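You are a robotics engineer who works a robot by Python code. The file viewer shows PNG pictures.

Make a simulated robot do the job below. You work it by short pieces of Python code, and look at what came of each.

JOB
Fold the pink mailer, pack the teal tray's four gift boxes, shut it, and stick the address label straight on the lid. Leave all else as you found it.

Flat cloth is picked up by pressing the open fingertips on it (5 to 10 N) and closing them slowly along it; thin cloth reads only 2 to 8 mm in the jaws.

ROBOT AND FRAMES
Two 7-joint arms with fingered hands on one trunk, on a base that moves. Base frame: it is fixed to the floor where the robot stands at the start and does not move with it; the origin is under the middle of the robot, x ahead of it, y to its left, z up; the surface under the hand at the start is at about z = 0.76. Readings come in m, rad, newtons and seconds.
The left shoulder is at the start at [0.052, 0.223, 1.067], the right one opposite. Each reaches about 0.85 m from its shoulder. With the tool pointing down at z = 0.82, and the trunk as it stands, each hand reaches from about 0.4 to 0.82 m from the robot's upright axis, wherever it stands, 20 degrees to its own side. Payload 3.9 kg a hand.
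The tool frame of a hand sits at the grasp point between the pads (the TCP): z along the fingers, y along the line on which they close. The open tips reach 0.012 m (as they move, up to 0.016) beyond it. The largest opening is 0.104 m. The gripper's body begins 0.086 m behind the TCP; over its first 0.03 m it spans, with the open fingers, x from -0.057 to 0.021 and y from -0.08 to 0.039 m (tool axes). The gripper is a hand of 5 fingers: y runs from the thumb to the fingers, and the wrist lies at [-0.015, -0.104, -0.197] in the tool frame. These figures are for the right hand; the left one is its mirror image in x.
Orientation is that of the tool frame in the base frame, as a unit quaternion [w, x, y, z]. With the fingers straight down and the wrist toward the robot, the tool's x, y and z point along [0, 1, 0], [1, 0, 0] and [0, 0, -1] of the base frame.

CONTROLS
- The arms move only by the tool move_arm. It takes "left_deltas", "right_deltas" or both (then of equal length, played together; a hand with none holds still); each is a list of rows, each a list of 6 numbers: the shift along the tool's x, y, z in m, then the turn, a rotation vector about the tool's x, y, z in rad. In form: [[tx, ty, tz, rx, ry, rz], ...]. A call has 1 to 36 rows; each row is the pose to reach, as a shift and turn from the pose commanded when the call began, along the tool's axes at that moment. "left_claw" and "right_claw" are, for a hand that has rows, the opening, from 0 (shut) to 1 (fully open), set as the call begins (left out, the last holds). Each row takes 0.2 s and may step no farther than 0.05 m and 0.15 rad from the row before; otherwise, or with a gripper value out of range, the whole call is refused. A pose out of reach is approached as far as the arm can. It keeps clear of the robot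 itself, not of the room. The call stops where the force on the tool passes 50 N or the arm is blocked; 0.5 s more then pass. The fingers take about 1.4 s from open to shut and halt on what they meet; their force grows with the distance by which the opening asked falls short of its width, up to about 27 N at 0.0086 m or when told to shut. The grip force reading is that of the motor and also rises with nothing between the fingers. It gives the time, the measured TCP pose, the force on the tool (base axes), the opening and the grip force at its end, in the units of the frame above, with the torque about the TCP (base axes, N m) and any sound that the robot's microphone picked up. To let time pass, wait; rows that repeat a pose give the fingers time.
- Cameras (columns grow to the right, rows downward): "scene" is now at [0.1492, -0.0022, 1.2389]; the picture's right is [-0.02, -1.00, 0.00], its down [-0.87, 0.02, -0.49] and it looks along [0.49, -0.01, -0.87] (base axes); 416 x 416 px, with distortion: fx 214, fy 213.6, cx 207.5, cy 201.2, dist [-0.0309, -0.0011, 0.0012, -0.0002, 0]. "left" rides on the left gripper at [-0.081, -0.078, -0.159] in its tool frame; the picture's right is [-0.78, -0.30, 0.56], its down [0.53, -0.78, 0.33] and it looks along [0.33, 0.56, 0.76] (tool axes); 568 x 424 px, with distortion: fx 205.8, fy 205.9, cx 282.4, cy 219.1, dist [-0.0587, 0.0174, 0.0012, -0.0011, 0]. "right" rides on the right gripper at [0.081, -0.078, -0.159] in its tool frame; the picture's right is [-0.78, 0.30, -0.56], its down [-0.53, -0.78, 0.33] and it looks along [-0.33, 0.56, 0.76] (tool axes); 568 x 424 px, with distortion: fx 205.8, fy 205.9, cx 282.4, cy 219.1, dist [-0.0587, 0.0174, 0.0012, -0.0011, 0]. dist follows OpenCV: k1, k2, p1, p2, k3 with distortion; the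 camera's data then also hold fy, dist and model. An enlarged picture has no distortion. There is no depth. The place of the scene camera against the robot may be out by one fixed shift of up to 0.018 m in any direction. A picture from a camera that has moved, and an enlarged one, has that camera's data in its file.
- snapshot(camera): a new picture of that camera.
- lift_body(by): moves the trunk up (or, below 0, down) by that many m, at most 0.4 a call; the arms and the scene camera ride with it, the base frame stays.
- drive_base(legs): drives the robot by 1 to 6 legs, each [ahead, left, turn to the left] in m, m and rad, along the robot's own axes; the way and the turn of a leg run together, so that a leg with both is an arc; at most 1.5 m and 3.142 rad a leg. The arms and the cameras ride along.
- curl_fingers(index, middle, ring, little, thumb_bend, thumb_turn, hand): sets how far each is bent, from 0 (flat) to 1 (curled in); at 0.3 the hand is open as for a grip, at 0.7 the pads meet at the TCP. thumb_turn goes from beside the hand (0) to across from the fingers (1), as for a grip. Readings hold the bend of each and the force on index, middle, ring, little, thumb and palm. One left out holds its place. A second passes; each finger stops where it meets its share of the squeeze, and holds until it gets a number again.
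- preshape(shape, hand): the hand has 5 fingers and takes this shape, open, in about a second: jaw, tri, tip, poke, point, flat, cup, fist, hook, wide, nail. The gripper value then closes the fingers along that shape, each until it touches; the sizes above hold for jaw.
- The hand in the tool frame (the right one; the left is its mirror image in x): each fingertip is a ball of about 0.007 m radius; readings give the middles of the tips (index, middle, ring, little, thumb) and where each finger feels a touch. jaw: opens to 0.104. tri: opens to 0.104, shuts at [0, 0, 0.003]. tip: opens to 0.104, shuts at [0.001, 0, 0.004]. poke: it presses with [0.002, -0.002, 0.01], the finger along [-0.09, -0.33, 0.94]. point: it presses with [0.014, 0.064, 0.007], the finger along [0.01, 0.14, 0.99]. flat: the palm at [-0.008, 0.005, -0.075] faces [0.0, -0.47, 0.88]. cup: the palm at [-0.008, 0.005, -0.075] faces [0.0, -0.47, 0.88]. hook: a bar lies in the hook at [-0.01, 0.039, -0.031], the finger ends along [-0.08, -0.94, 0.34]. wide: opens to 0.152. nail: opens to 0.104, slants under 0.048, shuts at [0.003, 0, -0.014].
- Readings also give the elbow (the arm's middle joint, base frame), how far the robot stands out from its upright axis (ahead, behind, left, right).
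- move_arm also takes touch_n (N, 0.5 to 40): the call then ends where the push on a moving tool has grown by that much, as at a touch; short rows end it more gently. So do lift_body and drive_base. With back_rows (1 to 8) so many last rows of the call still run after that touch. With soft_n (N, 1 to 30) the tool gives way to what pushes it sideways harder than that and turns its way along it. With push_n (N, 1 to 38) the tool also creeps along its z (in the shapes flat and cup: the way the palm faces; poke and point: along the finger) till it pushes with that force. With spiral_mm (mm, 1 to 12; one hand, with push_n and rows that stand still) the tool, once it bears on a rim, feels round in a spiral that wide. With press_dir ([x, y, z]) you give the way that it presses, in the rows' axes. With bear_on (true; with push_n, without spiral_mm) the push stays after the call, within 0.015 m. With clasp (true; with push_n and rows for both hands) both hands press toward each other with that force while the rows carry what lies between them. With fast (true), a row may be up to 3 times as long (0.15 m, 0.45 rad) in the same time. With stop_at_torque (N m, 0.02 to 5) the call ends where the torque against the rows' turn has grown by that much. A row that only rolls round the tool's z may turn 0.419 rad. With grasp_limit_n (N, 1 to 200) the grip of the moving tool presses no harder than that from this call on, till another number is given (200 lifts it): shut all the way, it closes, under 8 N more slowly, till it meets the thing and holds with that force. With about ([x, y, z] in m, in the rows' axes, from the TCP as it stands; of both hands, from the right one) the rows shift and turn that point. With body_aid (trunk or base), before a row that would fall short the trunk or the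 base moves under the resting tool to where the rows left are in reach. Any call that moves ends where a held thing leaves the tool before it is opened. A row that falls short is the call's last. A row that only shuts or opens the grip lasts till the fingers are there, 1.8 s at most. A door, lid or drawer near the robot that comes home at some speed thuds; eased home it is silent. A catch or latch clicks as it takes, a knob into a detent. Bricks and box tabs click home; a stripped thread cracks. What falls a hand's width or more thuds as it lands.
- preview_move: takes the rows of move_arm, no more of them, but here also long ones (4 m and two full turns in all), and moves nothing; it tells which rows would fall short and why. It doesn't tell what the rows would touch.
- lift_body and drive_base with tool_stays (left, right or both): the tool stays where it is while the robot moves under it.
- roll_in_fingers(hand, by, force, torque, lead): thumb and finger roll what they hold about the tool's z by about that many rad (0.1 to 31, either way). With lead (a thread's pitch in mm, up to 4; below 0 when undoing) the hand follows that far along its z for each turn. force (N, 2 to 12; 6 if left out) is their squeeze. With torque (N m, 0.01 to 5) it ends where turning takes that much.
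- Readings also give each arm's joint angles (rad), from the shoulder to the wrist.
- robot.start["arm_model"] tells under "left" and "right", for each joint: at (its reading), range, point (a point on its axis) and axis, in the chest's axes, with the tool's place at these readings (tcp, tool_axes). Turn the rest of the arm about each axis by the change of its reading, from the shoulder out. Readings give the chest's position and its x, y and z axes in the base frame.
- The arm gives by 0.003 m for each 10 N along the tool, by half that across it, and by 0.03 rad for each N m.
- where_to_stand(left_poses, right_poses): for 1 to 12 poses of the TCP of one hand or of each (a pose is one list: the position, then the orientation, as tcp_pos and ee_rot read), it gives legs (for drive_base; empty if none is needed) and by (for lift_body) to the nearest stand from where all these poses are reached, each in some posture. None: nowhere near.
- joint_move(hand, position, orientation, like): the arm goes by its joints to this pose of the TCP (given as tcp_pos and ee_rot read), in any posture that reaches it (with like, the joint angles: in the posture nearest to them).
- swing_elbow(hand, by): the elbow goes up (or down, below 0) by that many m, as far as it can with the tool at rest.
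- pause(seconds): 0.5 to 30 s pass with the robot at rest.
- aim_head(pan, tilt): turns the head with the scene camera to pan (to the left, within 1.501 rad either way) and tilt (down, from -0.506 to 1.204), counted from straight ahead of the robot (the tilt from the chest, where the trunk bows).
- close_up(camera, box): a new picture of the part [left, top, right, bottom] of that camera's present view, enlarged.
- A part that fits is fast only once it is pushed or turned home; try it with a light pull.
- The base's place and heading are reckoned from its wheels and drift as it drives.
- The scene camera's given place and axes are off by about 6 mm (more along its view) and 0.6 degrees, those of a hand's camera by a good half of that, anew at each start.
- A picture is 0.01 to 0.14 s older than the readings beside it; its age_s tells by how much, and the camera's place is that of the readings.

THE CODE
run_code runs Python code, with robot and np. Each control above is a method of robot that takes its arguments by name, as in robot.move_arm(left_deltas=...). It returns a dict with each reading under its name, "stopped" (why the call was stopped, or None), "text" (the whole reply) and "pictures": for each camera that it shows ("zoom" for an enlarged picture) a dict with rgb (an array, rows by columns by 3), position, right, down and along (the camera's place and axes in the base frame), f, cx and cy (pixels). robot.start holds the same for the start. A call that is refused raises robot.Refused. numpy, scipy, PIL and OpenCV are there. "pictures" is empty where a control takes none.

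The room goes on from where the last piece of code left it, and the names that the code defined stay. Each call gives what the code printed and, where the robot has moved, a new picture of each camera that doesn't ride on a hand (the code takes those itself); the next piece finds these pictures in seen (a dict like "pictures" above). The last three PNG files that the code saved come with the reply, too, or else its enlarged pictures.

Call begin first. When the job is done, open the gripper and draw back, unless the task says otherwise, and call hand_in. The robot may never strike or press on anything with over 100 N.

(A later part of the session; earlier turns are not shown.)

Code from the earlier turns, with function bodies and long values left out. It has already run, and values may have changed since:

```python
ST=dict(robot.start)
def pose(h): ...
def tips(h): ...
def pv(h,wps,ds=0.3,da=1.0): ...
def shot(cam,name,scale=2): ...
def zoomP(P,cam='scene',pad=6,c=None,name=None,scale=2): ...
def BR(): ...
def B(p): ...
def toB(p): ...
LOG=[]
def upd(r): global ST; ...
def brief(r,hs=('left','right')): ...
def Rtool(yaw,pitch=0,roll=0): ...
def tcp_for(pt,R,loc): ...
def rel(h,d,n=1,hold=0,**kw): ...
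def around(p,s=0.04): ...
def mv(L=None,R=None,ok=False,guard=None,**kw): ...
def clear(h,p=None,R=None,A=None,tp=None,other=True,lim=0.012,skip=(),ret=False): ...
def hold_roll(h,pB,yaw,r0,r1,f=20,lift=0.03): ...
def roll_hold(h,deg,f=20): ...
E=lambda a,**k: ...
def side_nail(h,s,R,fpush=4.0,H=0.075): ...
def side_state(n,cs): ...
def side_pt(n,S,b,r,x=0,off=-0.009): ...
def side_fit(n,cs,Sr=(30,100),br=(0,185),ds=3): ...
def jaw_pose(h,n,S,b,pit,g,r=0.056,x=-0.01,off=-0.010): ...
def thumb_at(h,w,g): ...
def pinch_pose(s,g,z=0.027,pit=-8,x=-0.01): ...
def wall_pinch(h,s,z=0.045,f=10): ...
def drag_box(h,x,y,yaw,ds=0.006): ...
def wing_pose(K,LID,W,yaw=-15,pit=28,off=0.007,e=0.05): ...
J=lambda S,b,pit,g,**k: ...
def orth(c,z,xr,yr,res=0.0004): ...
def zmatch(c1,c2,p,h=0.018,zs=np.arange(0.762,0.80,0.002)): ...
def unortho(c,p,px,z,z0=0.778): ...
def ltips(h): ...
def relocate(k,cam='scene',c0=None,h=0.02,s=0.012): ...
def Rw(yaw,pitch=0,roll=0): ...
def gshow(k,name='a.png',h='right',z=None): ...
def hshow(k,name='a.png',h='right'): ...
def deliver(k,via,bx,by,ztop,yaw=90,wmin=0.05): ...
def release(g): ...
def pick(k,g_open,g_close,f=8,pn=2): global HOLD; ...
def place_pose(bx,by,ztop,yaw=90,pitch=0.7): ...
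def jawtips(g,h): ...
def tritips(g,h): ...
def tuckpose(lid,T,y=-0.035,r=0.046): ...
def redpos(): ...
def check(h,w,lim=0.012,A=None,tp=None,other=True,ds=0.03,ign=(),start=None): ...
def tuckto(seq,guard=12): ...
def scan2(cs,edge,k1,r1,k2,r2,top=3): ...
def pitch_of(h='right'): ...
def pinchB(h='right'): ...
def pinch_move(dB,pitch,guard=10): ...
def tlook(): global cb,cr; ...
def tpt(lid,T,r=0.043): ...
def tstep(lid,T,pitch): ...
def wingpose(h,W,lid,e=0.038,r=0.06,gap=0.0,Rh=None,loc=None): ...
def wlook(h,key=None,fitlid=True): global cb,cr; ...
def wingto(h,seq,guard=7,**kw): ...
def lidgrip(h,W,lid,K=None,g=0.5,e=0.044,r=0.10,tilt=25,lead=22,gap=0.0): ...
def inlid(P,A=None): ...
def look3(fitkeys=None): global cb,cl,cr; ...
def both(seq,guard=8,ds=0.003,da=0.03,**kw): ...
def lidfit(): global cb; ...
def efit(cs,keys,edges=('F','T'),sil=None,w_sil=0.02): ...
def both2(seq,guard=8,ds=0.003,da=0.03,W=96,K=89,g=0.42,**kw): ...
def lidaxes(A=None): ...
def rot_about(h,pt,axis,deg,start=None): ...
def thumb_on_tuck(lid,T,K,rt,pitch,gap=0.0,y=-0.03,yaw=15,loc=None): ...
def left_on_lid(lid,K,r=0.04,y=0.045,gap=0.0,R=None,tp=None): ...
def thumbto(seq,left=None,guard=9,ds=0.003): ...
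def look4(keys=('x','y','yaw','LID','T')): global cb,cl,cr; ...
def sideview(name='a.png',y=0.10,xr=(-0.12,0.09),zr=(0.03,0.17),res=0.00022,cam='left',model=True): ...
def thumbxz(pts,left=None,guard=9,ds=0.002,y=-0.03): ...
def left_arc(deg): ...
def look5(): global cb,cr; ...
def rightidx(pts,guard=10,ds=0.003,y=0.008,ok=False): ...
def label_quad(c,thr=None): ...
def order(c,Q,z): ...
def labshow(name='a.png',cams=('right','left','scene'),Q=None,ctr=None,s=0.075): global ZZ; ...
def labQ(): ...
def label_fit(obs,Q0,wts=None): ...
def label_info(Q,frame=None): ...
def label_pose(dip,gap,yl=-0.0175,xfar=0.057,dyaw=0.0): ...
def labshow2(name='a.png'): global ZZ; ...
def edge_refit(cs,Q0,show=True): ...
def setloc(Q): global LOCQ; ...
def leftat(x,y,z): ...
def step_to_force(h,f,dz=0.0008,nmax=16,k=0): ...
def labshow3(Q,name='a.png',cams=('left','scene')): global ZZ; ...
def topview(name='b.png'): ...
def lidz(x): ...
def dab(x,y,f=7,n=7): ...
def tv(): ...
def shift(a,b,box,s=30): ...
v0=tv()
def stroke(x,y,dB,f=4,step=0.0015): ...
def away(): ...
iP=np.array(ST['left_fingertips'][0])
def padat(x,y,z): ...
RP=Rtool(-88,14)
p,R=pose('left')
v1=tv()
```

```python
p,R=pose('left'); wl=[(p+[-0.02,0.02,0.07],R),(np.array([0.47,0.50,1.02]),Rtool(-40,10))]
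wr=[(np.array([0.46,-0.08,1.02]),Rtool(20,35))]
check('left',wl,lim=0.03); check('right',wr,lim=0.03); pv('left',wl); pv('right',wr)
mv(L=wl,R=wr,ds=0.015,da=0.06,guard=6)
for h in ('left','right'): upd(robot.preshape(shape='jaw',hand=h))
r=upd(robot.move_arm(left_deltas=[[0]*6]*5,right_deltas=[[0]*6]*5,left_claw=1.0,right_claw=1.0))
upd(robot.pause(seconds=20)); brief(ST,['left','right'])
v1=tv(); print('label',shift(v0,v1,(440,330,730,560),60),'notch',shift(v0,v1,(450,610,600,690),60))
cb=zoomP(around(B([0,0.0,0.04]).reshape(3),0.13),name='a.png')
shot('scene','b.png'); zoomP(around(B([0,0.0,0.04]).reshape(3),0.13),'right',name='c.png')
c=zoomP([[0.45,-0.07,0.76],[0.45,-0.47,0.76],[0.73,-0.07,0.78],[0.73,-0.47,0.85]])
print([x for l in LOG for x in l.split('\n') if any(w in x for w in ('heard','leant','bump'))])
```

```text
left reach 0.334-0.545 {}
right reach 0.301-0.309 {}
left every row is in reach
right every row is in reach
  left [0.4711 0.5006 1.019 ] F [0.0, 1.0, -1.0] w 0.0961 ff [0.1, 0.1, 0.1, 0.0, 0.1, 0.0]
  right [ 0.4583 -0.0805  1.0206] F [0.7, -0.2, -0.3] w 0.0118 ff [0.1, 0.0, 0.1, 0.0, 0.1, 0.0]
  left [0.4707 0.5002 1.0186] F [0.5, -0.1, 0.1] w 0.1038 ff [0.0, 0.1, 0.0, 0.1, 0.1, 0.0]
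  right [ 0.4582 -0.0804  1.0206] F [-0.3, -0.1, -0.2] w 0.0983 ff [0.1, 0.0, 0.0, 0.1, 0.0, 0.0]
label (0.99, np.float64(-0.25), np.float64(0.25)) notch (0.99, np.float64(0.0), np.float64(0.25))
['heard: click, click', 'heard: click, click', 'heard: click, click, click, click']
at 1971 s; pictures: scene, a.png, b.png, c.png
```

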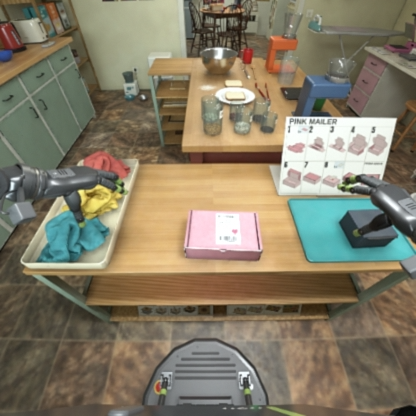

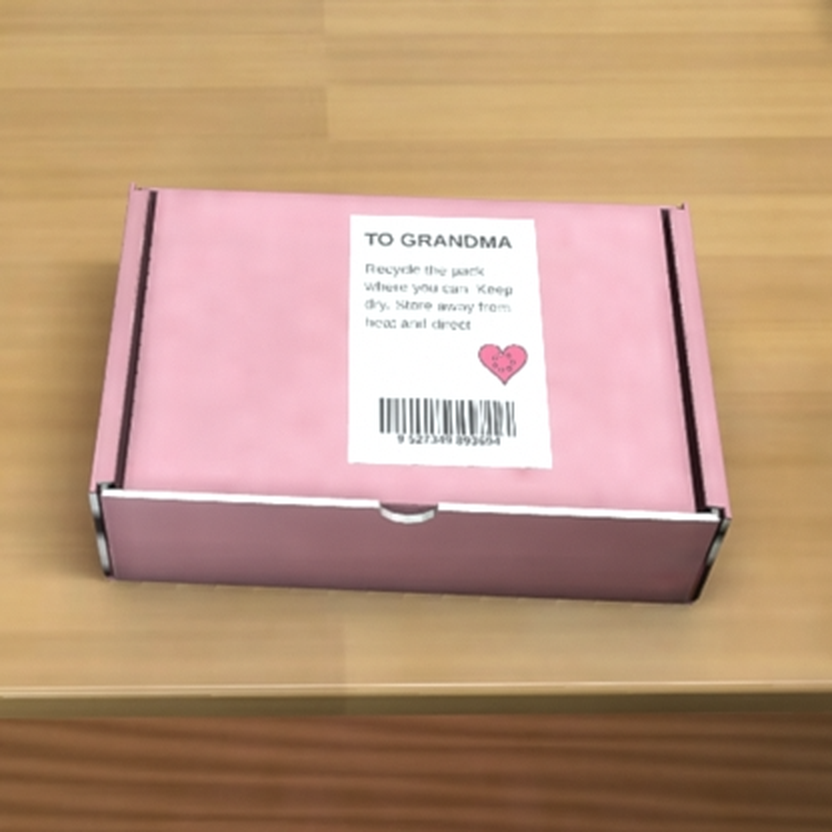

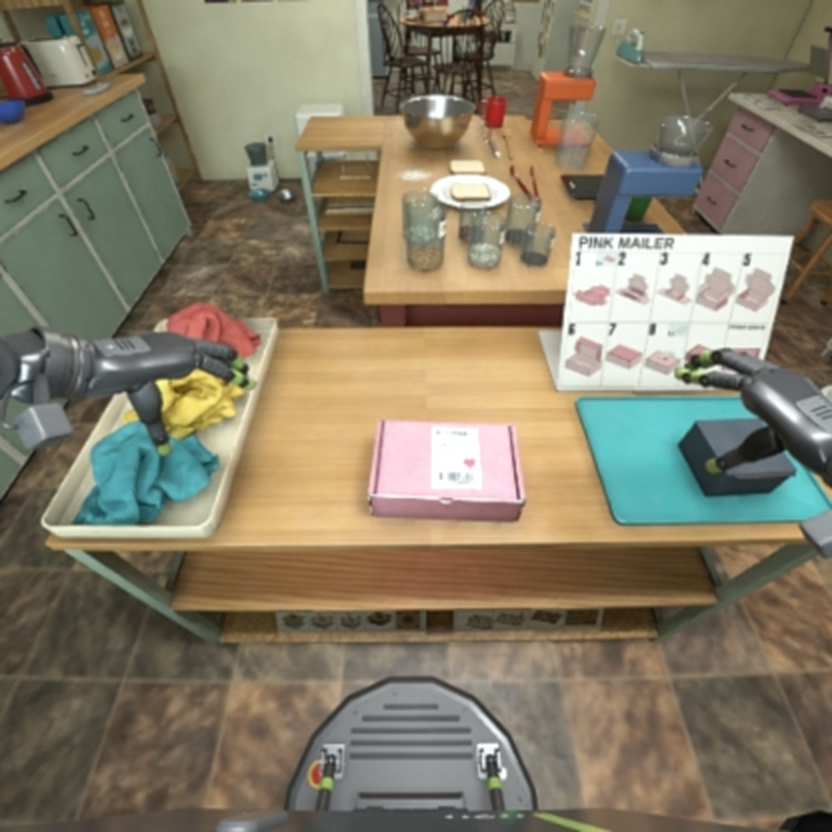

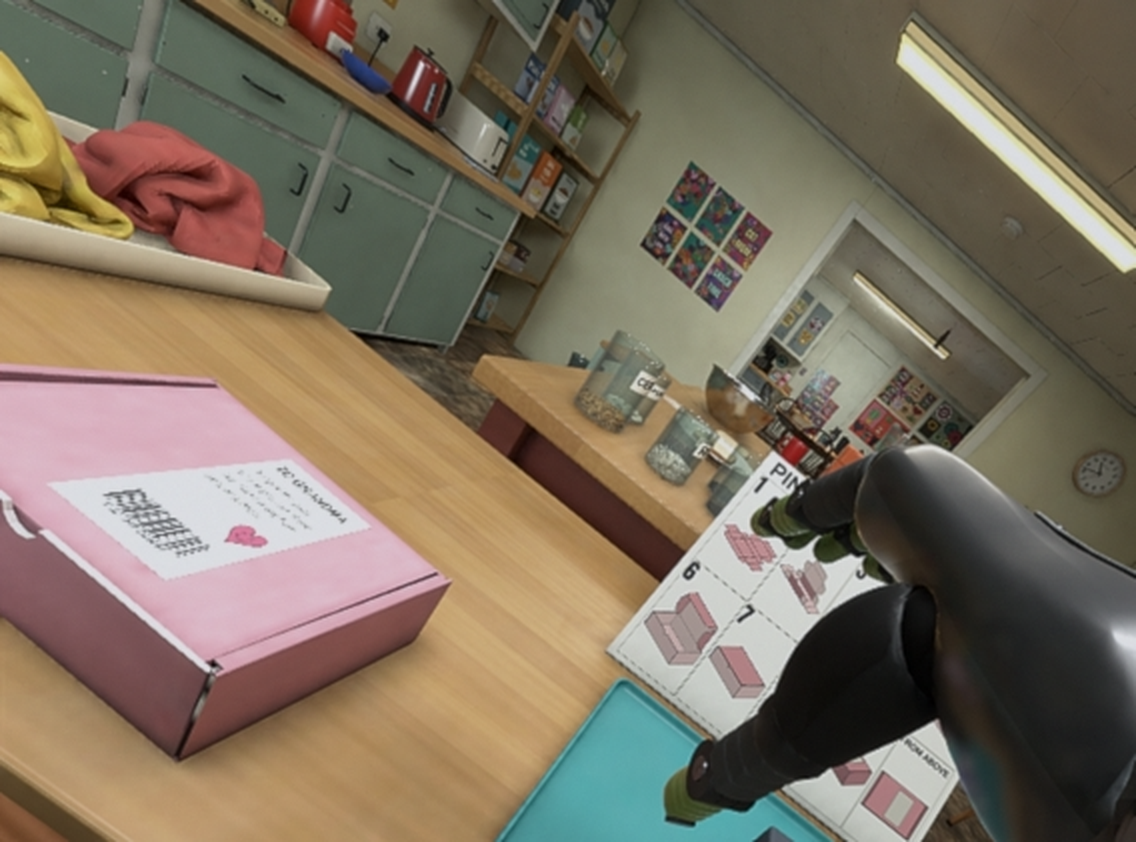

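Request:
hand_in()

```text
Handed in.
```

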